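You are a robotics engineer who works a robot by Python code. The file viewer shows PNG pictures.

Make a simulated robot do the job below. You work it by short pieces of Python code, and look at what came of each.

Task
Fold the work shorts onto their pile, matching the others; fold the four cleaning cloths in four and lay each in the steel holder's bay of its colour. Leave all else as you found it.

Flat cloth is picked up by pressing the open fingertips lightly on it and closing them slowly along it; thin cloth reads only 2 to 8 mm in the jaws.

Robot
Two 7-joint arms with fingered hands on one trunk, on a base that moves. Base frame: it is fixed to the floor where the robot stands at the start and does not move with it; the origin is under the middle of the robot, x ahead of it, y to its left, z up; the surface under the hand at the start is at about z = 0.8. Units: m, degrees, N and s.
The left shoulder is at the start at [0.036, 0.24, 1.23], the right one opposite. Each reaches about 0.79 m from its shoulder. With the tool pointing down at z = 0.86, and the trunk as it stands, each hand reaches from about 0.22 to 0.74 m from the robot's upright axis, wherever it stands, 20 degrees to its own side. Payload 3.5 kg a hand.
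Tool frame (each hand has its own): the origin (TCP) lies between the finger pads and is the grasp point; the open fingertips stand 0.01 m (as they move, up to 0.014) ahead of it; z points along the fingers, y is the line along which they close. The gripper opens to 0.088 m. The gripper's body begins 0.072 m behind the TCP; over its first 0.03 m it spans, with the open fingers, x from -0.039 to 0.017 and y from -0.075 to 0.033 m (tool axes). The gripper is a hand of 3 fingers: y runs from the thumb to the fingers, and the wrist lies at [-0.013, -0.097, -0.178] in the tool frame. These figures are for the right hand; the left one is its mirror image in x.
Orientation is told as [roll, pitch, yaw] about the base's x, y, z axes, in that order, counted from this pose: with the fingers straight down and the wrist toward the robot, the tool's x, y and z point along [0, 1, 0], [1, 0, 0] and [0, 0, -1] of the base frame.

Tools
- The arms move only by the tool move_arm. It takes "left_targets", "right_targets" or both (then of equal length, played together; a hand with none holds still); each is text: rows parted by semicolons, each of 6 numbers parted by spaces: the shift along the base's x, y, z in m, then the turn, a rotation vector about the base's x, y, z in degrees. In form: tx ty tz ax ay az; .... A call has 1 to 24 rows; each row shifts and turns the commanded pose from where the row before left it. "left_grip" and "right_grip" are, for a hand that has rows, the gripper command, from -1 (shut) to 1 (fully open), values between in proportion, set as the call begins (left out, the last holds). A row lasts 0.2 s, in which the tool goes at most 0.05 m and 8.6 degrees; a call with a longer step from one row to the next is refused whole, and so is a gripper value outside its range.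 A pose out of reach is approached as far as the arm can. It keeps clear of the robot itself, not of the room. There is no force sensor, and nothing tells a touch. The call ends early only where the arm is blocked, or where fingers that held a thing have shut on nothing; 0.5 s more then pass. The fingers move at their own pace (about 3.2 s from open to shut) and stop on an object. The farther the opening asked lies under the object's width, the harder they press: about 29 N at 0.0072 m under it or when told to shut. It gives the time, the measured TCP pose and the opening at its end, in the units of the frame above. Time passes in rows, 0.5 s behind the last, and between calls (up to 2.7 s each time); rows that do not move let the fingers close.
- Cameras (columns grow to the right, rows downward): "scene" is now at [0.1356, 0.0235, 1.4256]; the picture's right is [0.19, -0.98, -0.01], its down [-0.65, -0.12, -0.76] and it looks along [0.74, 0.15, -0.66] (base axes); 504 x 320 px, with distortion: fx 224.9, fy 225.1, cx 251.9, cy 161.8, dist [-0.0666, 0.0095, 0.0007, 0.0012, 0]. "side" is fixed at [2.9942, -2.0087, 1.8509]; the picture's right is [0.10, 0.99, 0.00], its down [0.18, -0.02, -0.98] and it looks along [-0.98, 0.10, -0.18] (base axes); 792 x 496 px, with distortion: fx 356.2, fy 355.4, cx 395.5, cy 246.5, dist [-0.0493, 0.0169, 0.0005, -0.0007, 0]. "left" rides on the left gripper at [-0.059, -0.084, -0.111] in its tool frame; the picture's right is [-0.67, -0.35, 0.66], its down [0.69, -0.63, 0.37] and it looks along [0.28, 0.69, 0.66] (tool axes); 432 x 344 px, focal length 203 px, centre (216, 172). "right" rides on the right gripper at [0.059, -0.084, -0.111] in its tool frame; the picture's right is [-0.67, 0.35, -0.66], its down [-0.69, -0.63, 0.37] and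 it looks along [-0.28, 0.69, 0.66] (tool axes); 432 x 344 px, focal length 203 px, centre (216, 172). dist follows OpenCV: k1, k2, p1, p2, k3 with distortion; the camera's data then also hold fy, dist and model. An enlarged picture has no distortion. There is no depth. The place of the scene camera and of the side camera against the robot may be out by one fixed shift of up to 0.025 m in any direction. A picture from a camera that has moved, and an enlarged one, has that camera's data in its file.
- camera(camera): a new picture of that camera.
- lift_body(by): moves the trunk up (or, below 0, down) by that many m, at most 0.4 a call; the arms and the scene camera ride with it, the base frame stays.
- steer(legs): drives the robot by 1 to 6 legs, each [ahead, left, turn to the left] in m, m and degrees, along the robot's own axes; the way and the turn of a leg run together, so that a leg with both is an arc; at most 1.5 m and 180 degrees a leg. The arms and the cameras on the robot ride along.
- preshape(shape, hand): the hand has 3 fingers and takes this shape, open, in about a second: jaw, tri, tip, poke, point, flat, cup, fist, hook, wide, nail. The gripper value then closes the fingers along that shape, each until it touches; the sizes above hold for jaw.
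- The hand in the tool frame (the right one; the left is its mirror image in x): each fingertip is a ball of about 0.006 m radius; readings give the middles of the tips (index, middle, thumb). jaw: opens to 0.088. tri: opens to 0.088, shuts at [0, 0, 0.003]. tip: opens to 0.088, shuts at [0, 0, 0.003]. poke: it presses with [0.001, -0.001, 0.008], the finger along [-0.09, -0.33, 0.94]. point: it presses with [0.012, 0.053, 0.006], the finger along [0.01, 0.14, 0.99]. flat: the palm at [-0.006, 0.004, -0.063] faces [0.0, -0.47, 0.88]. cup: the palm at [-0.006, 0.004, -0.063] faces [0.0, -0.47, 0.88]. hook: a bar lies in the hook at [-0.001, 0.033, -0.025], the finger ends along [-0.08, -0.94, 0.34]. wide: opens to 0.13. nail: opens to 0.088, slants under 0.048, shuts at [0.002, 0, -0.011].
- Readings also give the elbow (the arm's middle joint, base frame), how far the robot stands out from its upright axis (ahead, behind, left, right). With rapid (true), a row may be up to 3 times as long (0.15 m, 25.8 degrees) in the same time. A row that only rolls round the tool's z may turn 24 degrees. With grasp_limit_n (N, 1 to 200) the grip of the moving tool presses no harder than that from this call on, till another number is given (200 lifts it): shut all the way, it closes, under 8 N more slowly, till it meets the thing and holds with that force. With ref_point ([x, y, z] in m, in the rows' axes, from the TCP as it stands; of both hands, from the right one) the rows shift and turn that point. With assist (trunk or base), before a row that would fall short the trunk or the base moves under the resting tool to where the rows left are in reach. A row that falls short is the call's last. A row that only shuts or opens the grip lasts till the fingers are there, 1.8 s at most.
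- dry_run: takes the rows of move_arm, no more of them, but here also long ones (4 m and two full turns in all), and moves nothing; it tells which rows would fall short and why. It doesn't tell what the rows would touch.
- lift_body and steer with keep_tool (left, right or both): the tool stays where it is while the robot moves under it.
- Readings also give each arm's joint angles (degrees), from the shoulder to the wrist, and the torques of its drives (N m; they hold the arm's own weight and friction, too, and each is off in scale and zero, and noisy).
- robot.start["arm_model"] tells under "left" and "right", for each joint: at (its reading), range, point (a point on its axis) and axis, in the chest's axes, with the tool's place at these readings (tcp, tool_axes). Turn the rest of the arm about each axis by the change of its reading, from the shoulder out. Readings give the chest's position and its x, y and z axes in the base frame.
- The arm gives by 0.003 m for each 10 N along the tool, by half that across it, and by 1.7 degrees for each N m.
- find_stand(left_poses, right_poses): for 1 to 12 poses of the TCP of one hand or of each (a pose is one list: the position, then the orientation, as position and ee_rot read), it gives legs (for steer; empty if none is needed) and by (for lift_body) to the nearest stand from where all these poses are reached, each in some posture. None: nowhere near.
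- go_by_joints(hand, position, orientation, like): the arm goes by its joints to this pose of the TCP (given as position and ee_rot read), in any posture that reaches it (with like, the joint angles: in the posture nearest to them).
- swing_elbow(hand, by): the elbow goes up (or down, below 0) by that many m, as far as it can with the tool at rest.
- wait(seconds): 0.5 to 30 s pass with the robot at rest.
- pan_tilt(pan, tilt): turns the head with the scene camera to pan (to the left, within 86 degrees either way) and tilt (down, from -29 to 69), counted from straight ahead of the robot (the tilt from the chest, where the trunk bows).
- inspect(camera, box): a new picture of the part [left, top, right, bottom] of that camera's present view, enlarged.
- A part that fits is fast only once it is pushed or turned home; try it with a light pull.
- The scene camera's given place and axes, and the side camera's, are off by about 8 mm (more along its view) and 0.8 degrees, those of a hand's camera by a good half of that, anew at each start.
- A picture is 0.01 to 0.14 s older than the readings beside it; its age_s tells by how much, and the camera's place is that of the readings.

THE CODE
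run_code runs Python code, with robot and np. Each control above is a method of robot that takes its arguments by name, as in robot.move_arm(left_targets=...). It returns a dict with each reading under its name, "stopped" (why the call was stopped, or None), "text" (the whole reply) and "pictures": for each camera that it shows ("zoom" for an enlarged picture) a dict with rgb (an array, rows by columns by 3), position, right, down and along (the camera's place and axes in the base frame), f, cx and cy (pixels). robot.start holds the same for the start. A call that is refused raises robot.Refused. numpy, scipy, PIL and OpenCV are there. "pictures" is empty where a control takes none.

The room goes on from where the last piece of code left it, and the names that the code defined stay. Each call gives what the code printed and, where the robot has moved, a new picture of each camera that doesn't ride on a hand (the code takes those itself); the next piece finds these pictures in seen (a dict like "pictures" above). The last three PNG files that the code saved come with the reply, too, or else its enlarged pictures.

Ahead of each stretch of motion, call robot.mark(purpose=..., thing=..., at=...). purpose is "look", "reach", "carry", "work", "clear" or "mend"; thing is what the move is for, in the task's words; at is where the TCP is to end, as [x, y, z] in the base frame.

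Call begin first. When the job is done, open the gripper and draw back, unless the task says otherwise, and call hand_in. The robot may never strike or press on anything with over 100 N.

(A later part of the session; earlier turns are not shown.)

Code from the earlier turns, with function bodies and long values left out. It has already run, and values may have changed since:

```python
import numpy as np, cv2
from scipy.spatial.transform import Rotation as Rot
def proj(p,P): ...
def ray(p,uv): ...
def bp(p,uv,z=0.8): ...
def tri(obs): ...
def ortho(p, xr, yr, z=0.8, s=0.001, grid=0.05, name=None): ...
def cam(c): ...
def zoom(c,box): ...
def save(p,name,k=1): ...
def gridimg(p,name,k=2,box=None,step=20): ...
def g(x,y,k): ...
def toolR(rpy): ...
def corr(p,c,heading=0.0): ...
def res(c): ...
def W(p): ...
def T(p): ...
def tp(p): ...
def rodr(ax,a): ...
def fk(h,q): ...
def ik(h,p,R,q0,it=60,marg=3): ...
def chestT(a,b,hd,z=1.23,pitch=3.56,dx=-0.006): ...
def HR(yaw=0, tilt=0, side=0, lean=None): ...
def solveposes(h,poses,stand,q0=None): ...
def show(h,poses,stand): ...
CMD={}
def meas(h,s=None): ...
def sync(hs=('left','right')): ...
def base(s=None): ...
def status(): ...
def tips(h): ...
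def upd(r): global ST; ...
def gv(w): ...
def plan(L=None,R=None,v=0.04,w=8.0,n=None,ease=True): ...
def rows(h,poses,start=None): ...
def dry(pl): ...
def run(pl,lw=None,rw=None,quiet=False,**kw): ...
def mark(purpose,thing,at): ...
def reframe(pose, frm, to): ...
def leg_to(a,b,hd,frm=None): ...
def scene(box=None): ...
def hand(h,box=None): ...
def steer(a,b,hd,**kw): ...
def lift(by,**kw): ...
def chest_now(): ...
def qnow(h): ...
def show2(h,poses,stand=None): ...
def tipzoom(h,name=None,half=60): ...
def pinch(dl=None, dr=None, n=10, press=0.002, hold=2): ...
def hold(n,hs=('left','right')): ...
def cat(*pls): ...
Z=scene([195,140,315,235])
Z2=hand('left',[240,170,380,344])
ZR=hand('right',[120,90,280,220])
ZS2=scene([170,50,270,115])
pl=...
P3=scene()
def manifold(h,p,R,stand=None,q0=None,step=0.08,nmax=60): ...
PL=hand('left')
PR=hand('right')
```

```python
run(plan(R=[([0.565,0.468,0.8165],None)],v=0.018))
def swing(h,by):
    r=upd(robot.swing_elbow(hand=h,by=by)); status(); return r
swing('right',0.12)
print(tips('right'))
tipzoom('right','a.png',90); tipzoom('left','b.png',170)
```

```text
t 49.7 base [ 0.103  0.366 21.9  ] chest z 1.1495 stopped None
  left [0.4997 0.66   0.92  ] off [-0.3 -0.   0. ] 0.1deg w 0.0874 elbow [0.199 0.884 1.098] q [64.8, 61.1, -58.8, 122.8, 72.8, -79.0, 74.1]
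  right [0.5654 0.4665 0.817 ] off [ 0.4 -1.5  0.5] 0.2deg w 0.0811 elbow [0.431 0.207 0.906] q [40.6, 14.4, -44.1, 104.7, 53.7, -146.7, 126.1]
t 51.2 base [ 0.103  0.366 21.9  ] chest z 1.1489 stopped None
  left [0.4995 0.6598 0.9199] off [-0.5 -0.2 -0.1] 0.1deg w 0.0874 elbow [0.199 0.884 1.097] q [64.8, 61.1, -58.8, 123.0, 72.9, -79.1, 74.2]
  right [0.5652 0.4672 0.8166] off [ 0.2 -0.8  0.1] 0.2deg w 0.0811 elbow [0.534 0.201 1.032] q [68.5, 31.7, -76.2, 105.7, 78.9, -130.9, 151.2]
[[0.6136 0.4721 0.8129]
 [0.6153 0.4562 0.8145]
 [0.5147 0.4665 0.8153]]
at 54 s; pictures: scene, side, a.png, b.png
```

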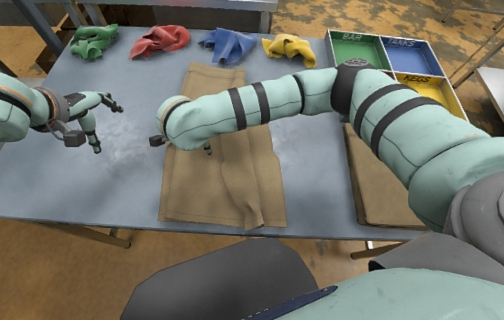

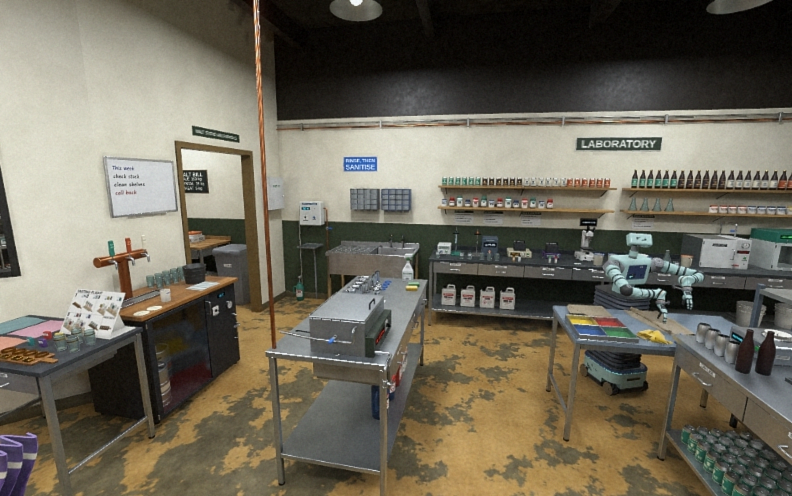

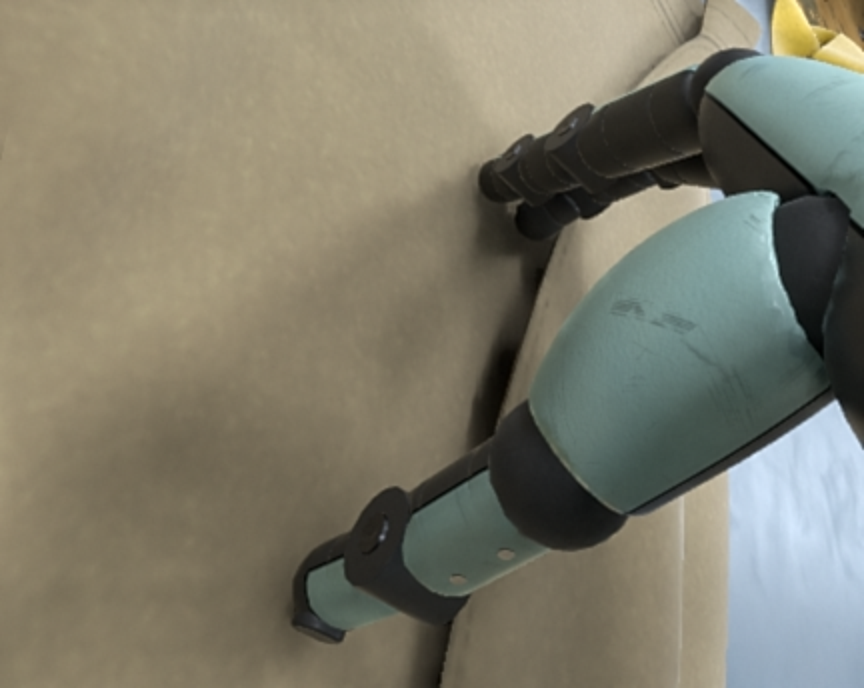

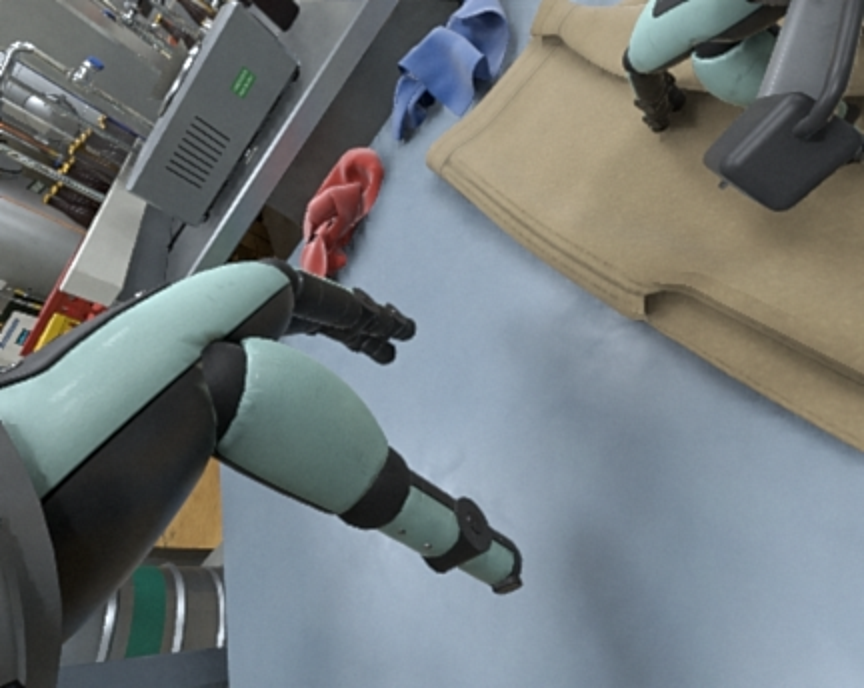

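```python
mark('mend','work shorts',[0.565,0.32,0.83])
run(plan(R=[([0.565,0.41,0.817],None),([0.565,0.36,0.824],None),([0.565,0.315,0.83],HR(0,0,0))],v=0.016))
P3=scene(); ortho(P3,(0.25,1.0),(0.1,0.9),s=0.001,name='c.png')
tipzoom('right','a.png',170); tipzoom('left','b.png',170)
```

```text
t 56.8 base [ 0.103  0.366 21.9  ] chest z 1.149 stopped None
  left [0.5001 0.6594 0.92  ] off [ 0.1 -0.6  0. ] 0.1deg w 0.0874 elbow [0.199 0.884 1.097] q [64.8, 61.1, -58.8, 122.8, 72.9, -79.0, 74.0]
  right [0.5655 0.3137 0.8306] off [ 0.5 -1.3  0.6] 0.4deg w 0.0811 elbow [0.508 0.023 1.069] q [54.7, 64.9, -71.8, 133.8, 62.2, -110.8, 142.2]
at 60 s; pictures: scene, side, c.png, a.png, b.png
```

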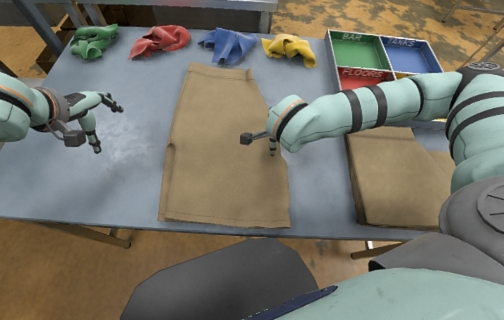

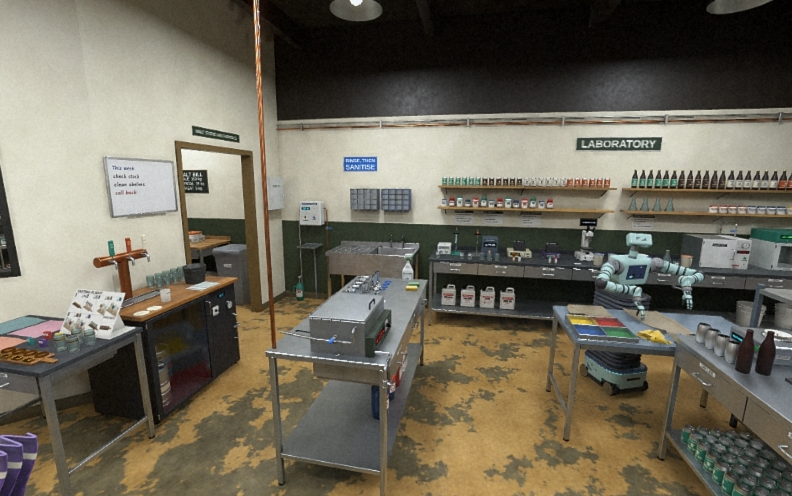

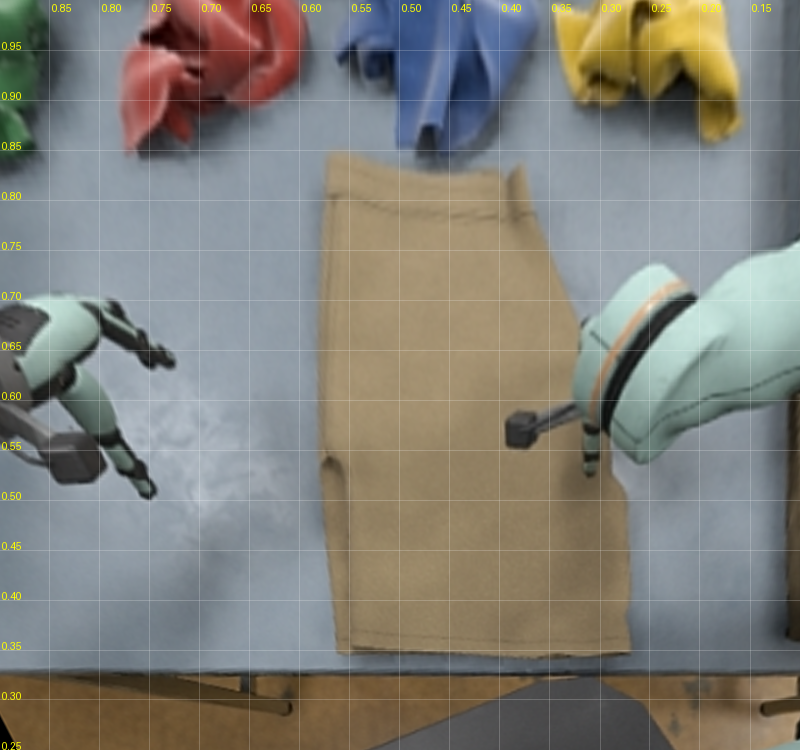

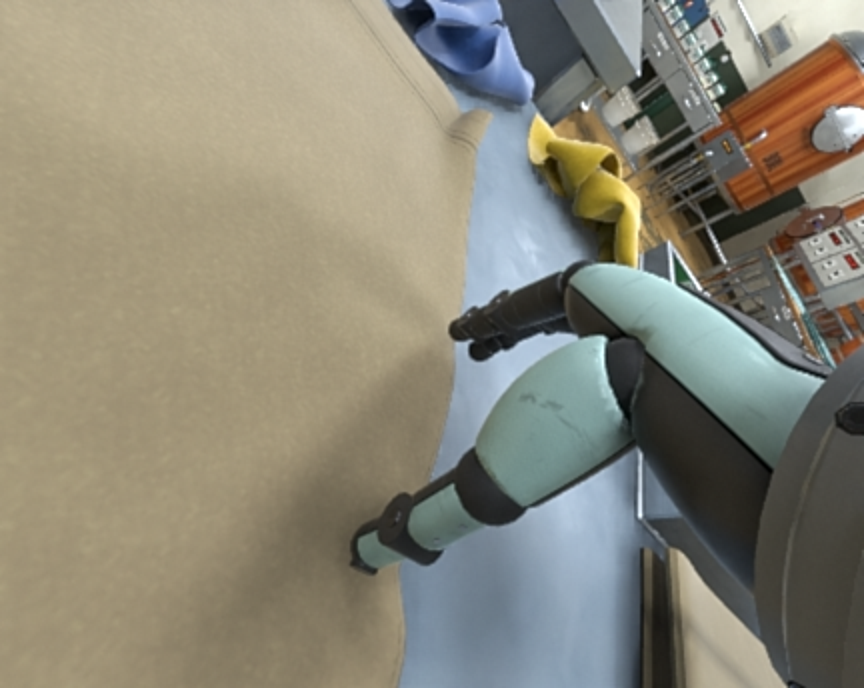

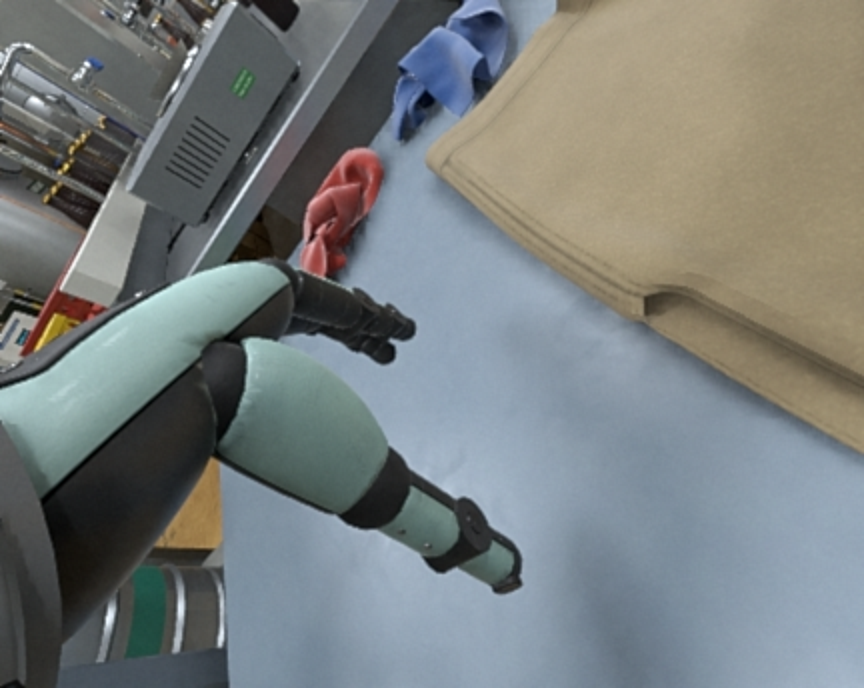

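```python
save(hand('right',[205,30,275,90]),'a.png',2)
save(scene([205,50,275,95]),'b.png',2)
save(zoom('side',[640,310,720,351]),'c.png',1.5)
```

```text
at 64 s; pictures: a.png, b.png, c.png
```

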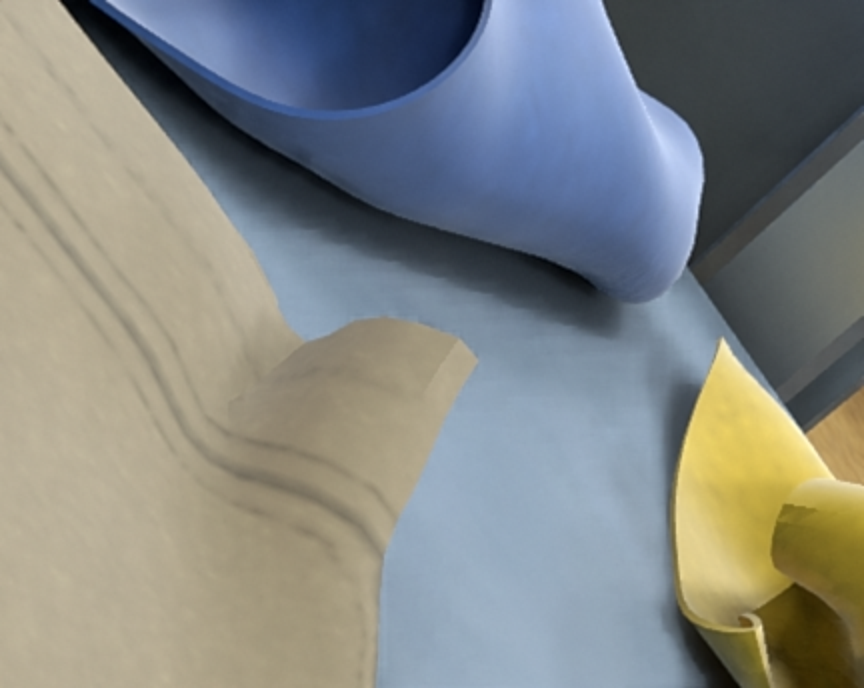

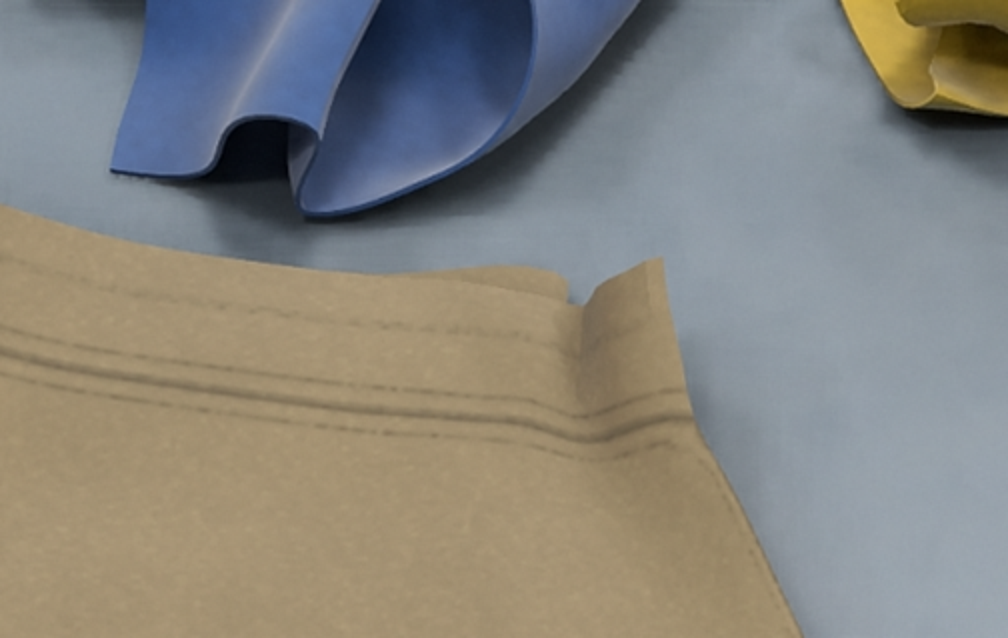

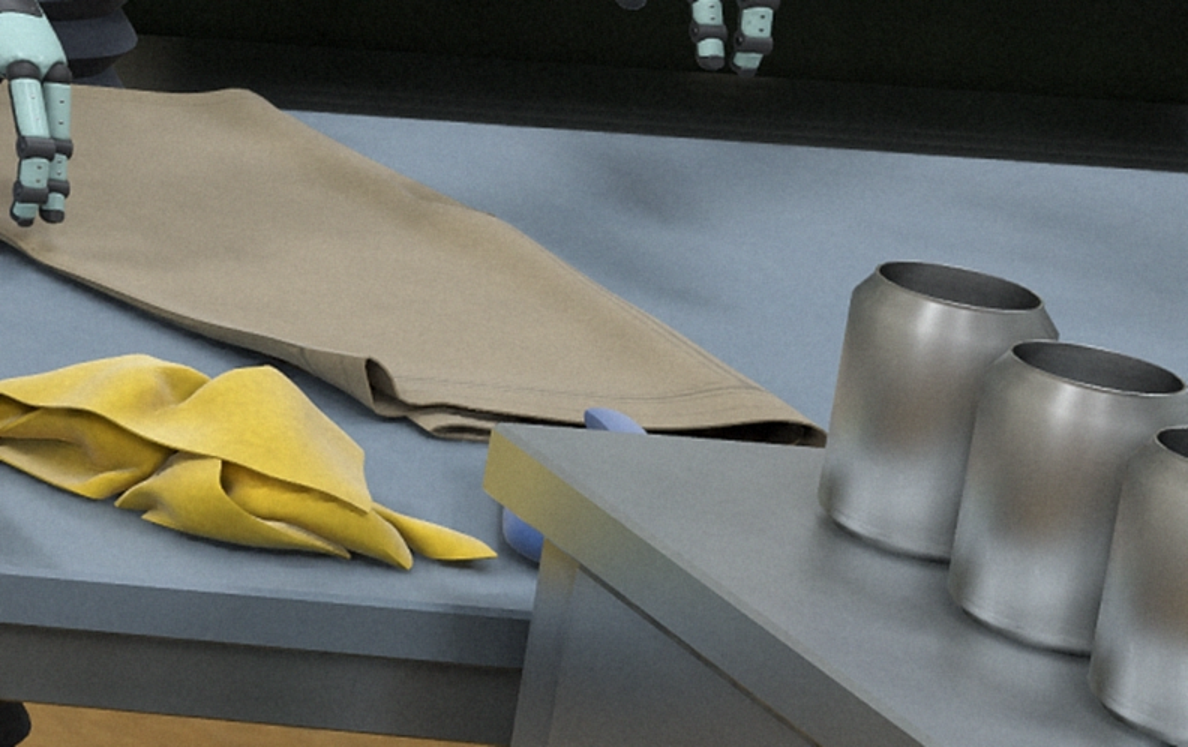

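```python
mark('reach','work shorts',[0.565,0.54,0.812])
pl=plan(L=[([0.562,0.545,0.855],HR(0)),([0.565,0.54,0.8125],None)],R=[([0.565,0.333,0.828],HR(0)),([0.565,0.337,0.8125],None)],v=[0.03,0.013])
dry(pl); run(pl,lw=0.078,rw=0.078)
print(tips('left'),tips('right'))
tipzoom('left','a.png',100); tipzoom('right','b.png',100)
```

```text
10 rows; dry: every row is in reach
left fingertips at the last pose, as now bent (base frame): [[0.747, 0.325, 0.81], [0.75, 0.339, 0.809], [0.653, 0.36, 0.811]]
right fingertips at the last pose, as now bent (base frame): [[0.688, 0.141, 0.81], [0.685, 0.126, 0.809], [0.593, 0.166, 0.812]]
t 66.6 base [ 0.103  0.366 21.9  ] chest z 1.1492 stopped None
  left [0.5645 0.5382 0.8137] off [-0.5 -1.8  1.2] 0.4deg w 0.0771 elbow [0.291 0.777 1.013] q [64.3, 30.2, -69.6, 100.3, 53.1, -83.4, 87.9]
  right [0.5656 0.3347 0.8135] off [ 0.6 -2.3  1. ] 0.3deg w 0.0777 elbow [0.512 0.044 1.049] q [54.5, 59.2, -72.9, 129.4, 60.8, -112.5, 143.1]
[[0.6094 0.5333 0.8104]
 [0.6097 0.5476 0.8108]
 [0.5185 0.5381 0.8123]] [[0.6108 0.3394 0.8105]
 [0.6109 0.3255 0.8102]
 [0.5203 0.3344 0.8109]]
at 67 s; pictures: scene, side, a.png, b.png
```

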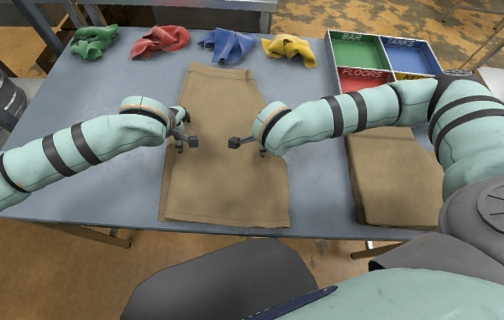

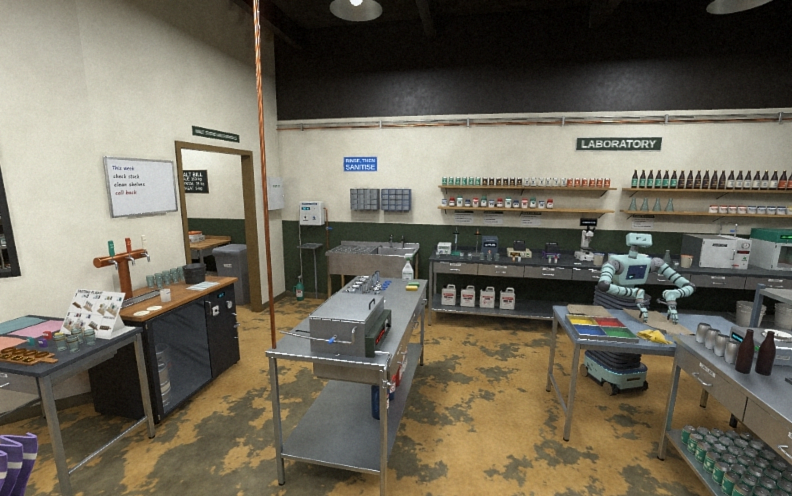

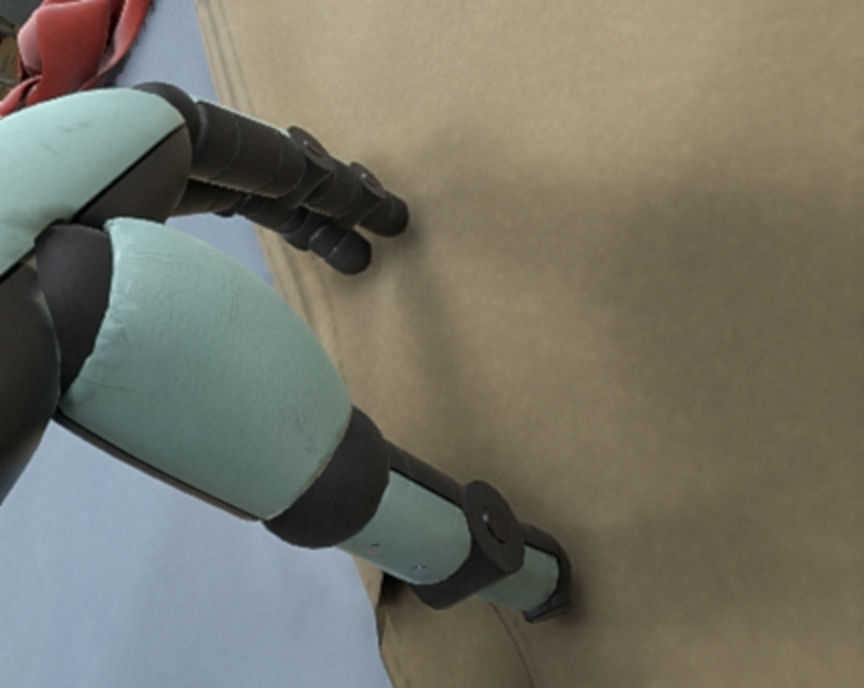

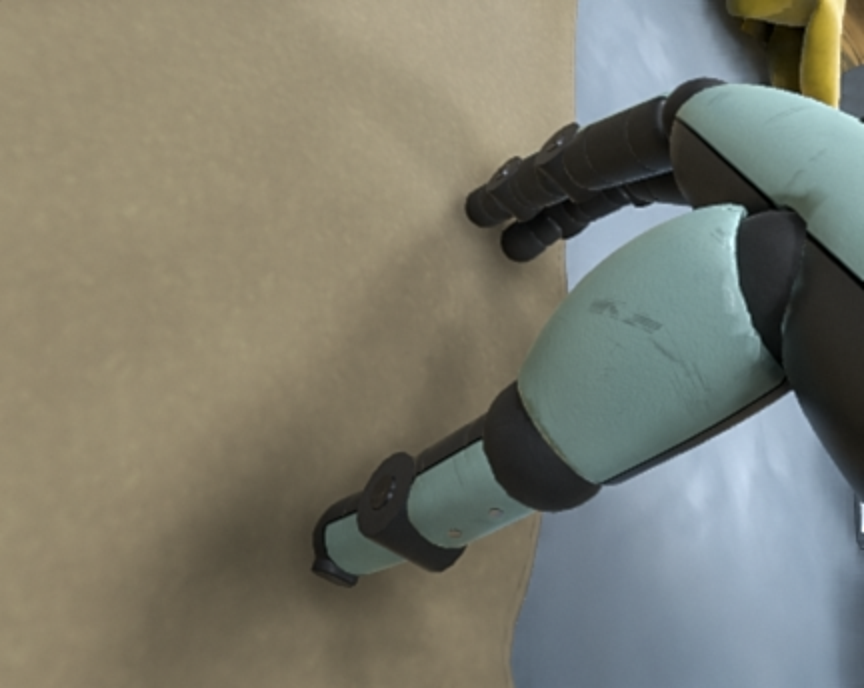

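```python
pinch([0,0,0],[0,0,0],n=15,press=0.0012)
print(tips('left'),tips('right'))
tipzoom('left','a.png',120); tipzoom('right','b.png',120)
save(zoom('side',[620,290,720,351]),'c.png',1.5)
```

```text
t 74.5 base [ 0.103  0.366 21.9  ] chest z 1.1491 stopped None
  left [0.5649 0.5378 0.8142] off [-0.1 -2.2  2.9] 0.4deg w 0.0 elbow [0.292 0.778 1.013] q [64.4, 30.1, -69.6, 100.1, 53.2, -83.3, 87.8]
  right [0.5665 0.335  0.815 ] off [ 1.5 -2.   3.7] 0.1deg w 0.0 elbow [0.512 0.044 1.05 ] q [54.6, 59.4, -72.7, 129.4, 60.8, -112.3, 143.0]
[[0.5642 0.5329 0.8111]
 [0.5657 0.5482 0.8108]
 [0.5501 0.5396 0.8115]] [[0.5673 0.3401 0.8124]
 [0.57   0.3261 0.8108]
 [0.5516 0.3343 0.813 ]]
at 75 s; pictures: scene, side, a.png, b.png, c.png
```

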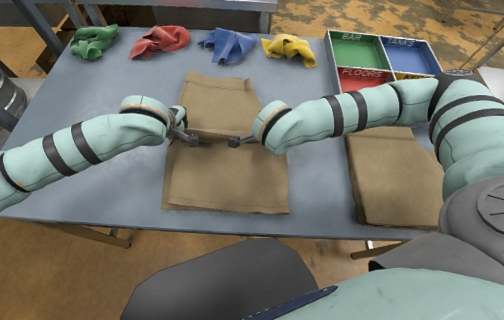

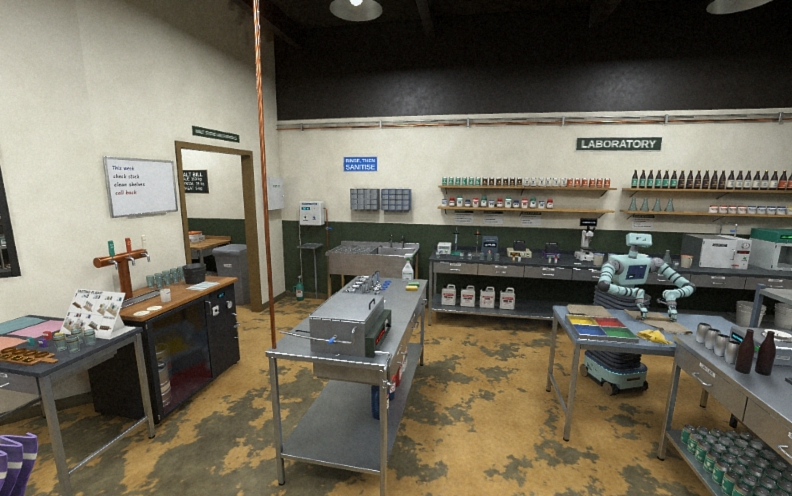

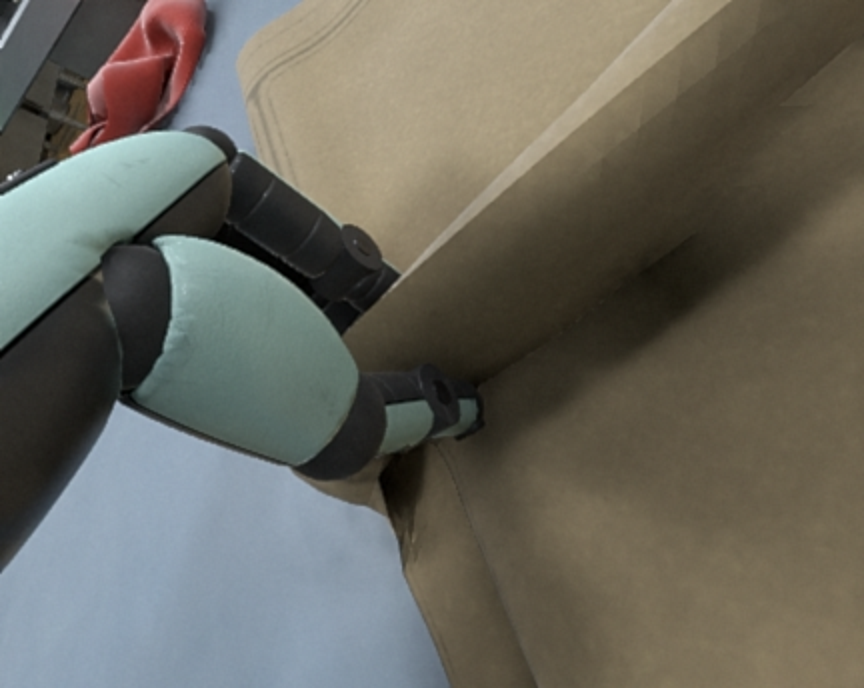

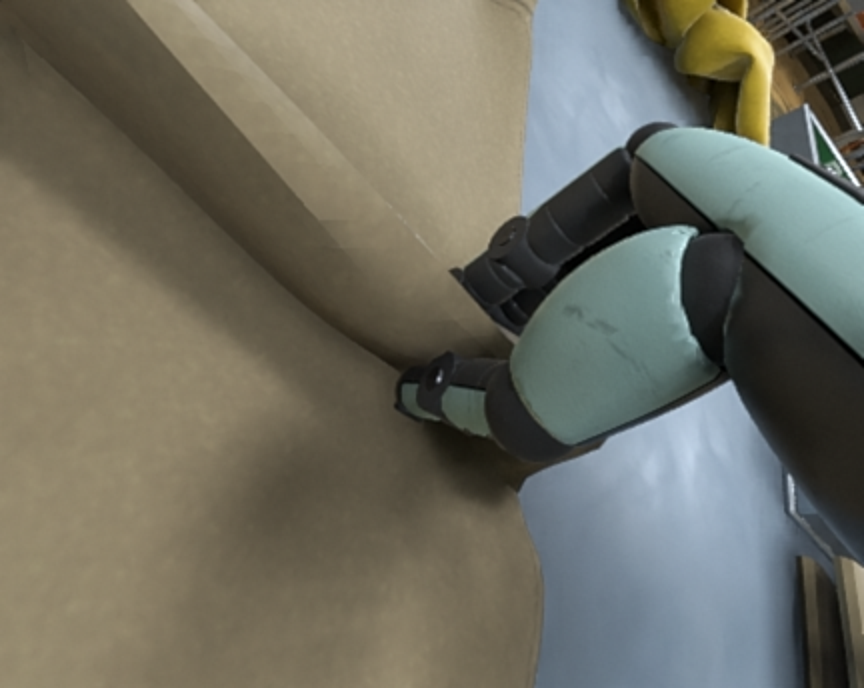

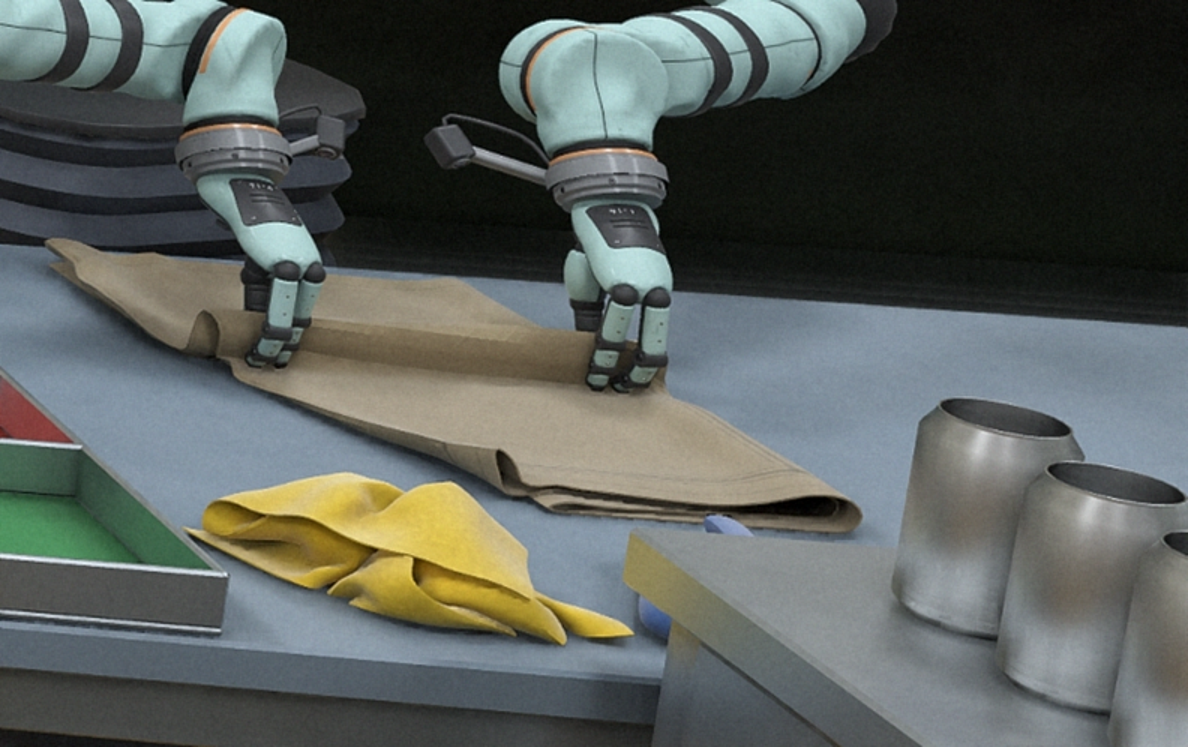

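```python
mark('carry','work shorts',[0.39,0.07,0.86])
pl=plan(L=[([0.565,0.54,0.85],None),([0.565,0.54,0.93],None)],R=[([0.565,0.337,0.85],None),([0.565,0.337,0.93],None)],v=[0.012,0.025])
dry(pl); run(pl)
tipzoom('left','a.png',150); tipzoom('right','b.png',150)
save(zoom('side',[620,280,720,345]),'c.png',1.5)
```

```text
8 rows; dry: every row is in reach
left fingertips at the last pose, as now bent (base frame): [[0.699, 0.34, 0.927], [0.705, 0.354, 0.927], [0.687, 0.351, 0.927]]
right fingertips at the last pose, as now bent (base frame): [[0.643, 0.155, 0.927], [0.64, 0.141, 0.926], [0.626, 0.154, 0.928]]
t 77.3 base [ 0.103  0.366 21.9  ] chest z 1.15 stopped None
  left [0.5647 0.5396 0.9299] off [-0.3 -0.4 -0.1] 0.2deg w 0.0 elbow [0.311 0.791 1.075] q [74.7, 34.6, -62.2, 108.8, 72.3, -97.7, 93.0]
  right [0.5658 0.336  0.9302] off [ 0.8 -1.   0.2] 0.2deg w 0.0 elbow [0.531 0.044 1.128] q [69.4, 66.7, -65.9, 139.1, 88.1, -123.4, 149.6]
at 77 s; pictures: scene, side, a.png, b.png, c.png
```

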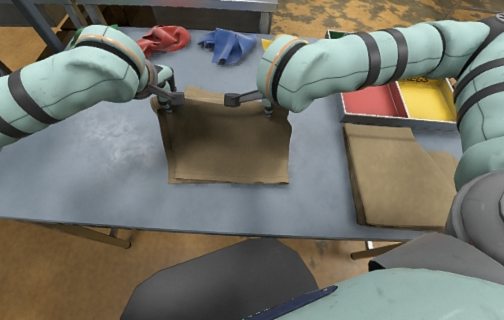

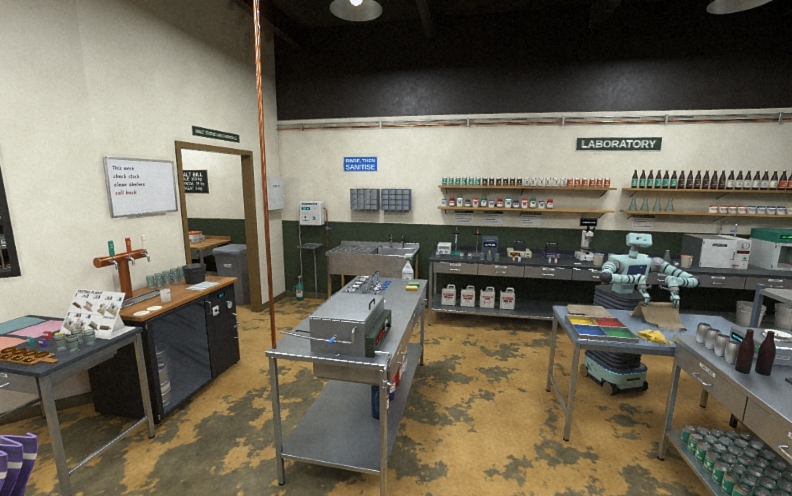

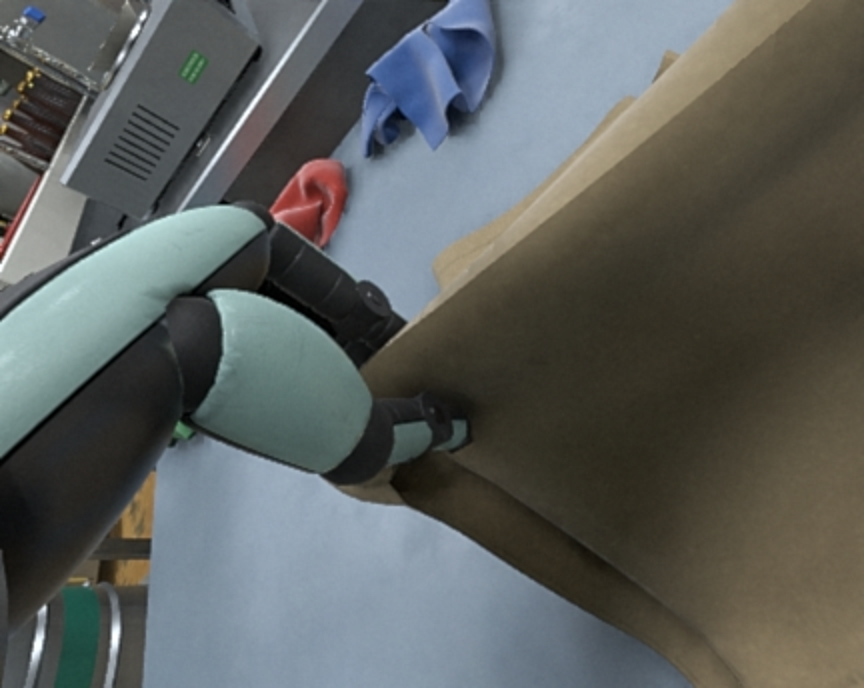

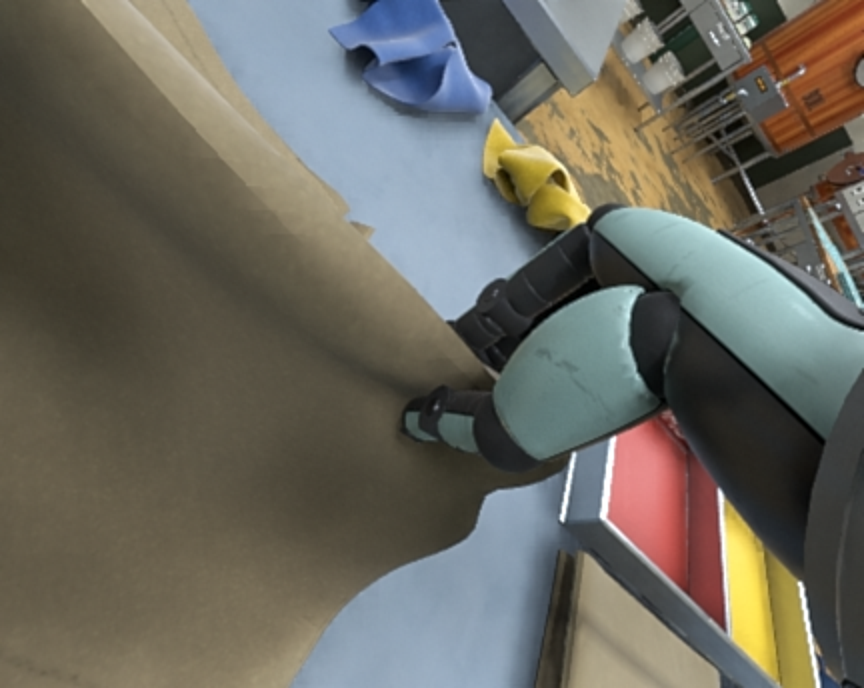

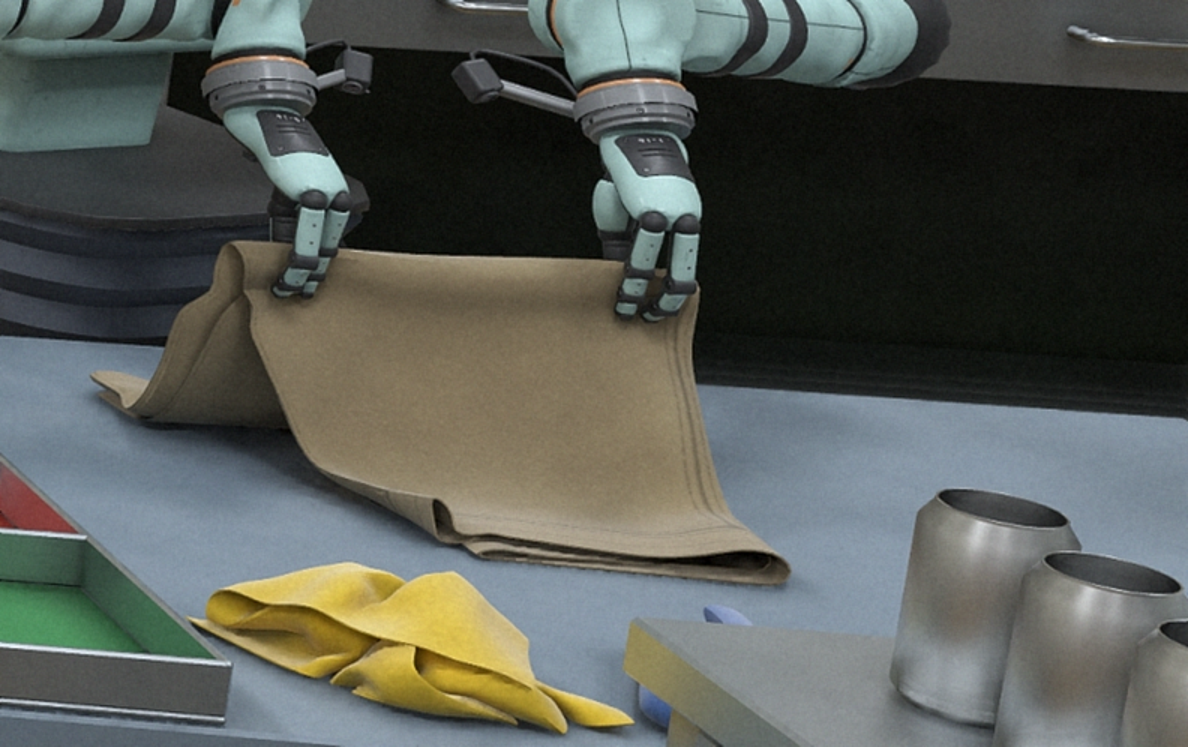

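```python
lift(0.08)
def pair(c,yaw=0,tilt=0,half=0.1015):
    d=Rot.from_euler('z',yaw,degrees=True).apply([0,half,0]); Rm=Rot.from_euler('z',yaw,degrees=True).as_matrix()@HR(0,tilt)
    return (np.array(c)+d,Rm),(np.array(c)-d,Rm)
w1=pair([0.57,0.44,1.045],3); w2=pair([0.60,0.47,1.10],21.9)
pl=plan(L=[w1[0],w2[0]],R=[w1[1],w2[1]],v=0.02,w=4)
dry(pl)
S3=(-0.02,-0.03,0)
for tl,c in ((10,[0.62,-0.03,1.07]),(25,[0.5,-0.03,0.95]),(45,[0.385,-0.03,0.86])):
    w=pair(c,0,tl); show2('left',[w[0]],S3); show2('right',[w[1]],S3)
```

```text
t 78.8 base [ 0.103  0.366 21.9  ] chest z 1.2309 stopped None
  left [0.5647 0.5394 1.0086] off [0. 0. 0.] 0.0deg w 0.0 elbow [0.292 0.778 1.159] q [70.8, 32.2, -62.4, 102.8, 71.0, -93.3, 87.4]
  right [0.5656 0.3361 1.0089] off [0. 0. 0.] 0.0deg w 0.0 elbow [0.514 0.043 1.233] q [72.3, 65.7, -74.4, 133.7, 83.7, -113.5, 144.5]
8 rows; dry: every row is in reach
left fingertips at the last pose, as now bent (base frame): [[0.706, 0.365, 1.098], [0.706, 0.38, 1.098], [0.691, 0.369, 1.098]]
right fingertips at the last pose, as now bent (base frame): [[0.722, 0.172, 1.098], [0.725, 0.158, 1.097], [0.706, 0.165, 1.099]]
   left [0.62   0.0715 1.07  ] err 0.000 [ 74.  38. -56.  83.  63. -86.  84.] elbow [0.31 0.3  1.19] wrist [0.49 0.08 1.23]
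   right [ 0.62   -0.1315  1.07  ] err 0.000 [ 80.  40. -65.  83.  66. -82.  88.] elbow [ 0.32 -0.37  1.22] wrist [ 0.49 -0.14  1.23]
   left [0.5    0.0715 0.95  ] err 0.000 [ 51.  42. -67. 113.  25. -92. 112.] elbow [0.24 0.36 1.09] wrist [0.34 0.08 1.07]
   right [ 0.5    -0.1315  0.95  ] err 0.000 [ 66.  45. -84. 113.  31. -93. 128.] elbow [ 0.28 -0.41  1.15] wrist [ 0.34 -0.14  1.07]
   left [0.385  0.0715 0.86  ] err 0.000 [  31.   38.  -84.  111.  -21. -102.  135.] elbow [0.16 0.35 1.01] wrist [0.19 0.08 0.92]
   right [ 0.385  -0.1315  0.86  ] err 0.000 [  53.   34. -108.  111.    8. -127.  164.] elbow [ 0.25 -0.39  1.06] wrist [ 0.19 -0.14  0.92]
at 79 s; pictures: scene, side
```

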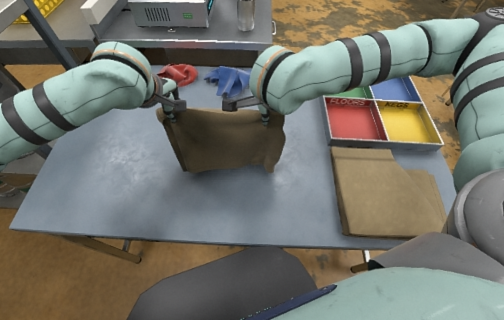

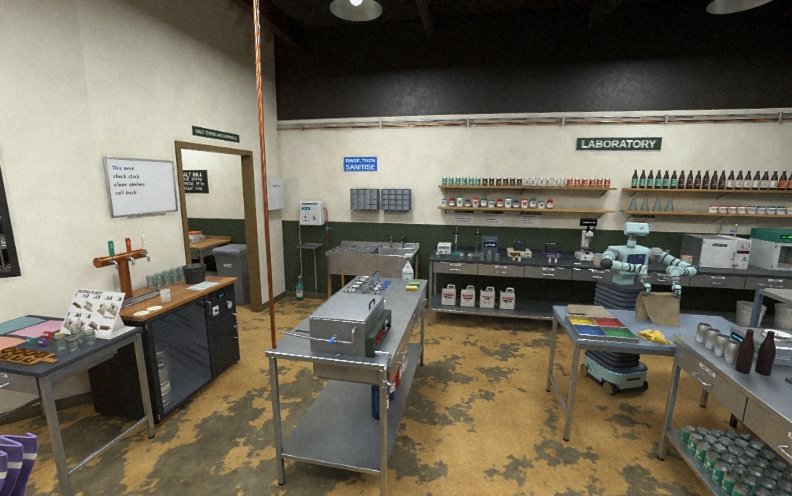

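```python
b0=base(); Rz=Rot.from_euler('z',b0[2],degrees=True)
c=np.array([b0[0],b0[1],1.10])+Rz.apply([0.65,-0.09,0])
w1=pair([0.58,0.445,1.05],3); w2=pair(c,b0[2],8)
pl=plan(L=[w1[0],w2[0]],R=[w1[1],w2[1]],v=0.022,w=4)
dry(pl); run(pl)
steer(-0.06,0.06,0)
save(zoom('side',[530,240,650,345]),'c.png',1.5)
tipzoom('left','a.png',170); tipzoom('right','b.png',170)
```

```text
13 rows; dry: every row is in reach
left fingertips at the last pose, as now bent (base frame): [[0.856, 0.375, 1.098], [0.856, 0.39, 1.098], [0.841, 0.38, 1.096]]
right fingertips at the last pose, as now bent (base frame): [[0.872, 0.182, 1.098], [0.875, 0.168, 1.098], [0.856, 0.175, 1.097]]
t 85.9 base [ 0.103  0.366 21.9  ] chest z 1.2308 stopped None
  left [0.7019 0.6189 1.1007] off [0.4 0.1 0.7] 0.2deg w 0.0 elbow [0.335 0.727 1.221] q [85.1, 24.1, -58.0, 67.7, 67.7, -90.3, 85.9]
  right [0.7775 0.4304 1.1008] off [ 0.3 -0.1  0.8] 0.1deg w 0.0 elbow [0.536 0.118 1.233] q [77.9, 51.7, -59.7, 83.6, 74.5, -79.0, 74.7]
t 89.0 base [-0.053  0.062  0.1  ] chest z 1.2308 stopped None
  left [0.5934 0.0728 1.1008] off [0. 0. 0.] 0.0deg w 0.0 elbow [0.293 0.309 1.221] q [85.1, 24.1, -58.1, 67.6, 67.6, -90.2, 85.8]
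  right [ 0.5937 -0.1307  1.1005] off [0. 0. 0.] 0.0deg w 0.0 elbow [ 0.254 -0.331  1.233] q [77.9, 51.6, -59.7, 83.6, 74.3, -78.8, 74.8]
at 93 s; pictures: scene, side, c.png, a.png, b.png
```

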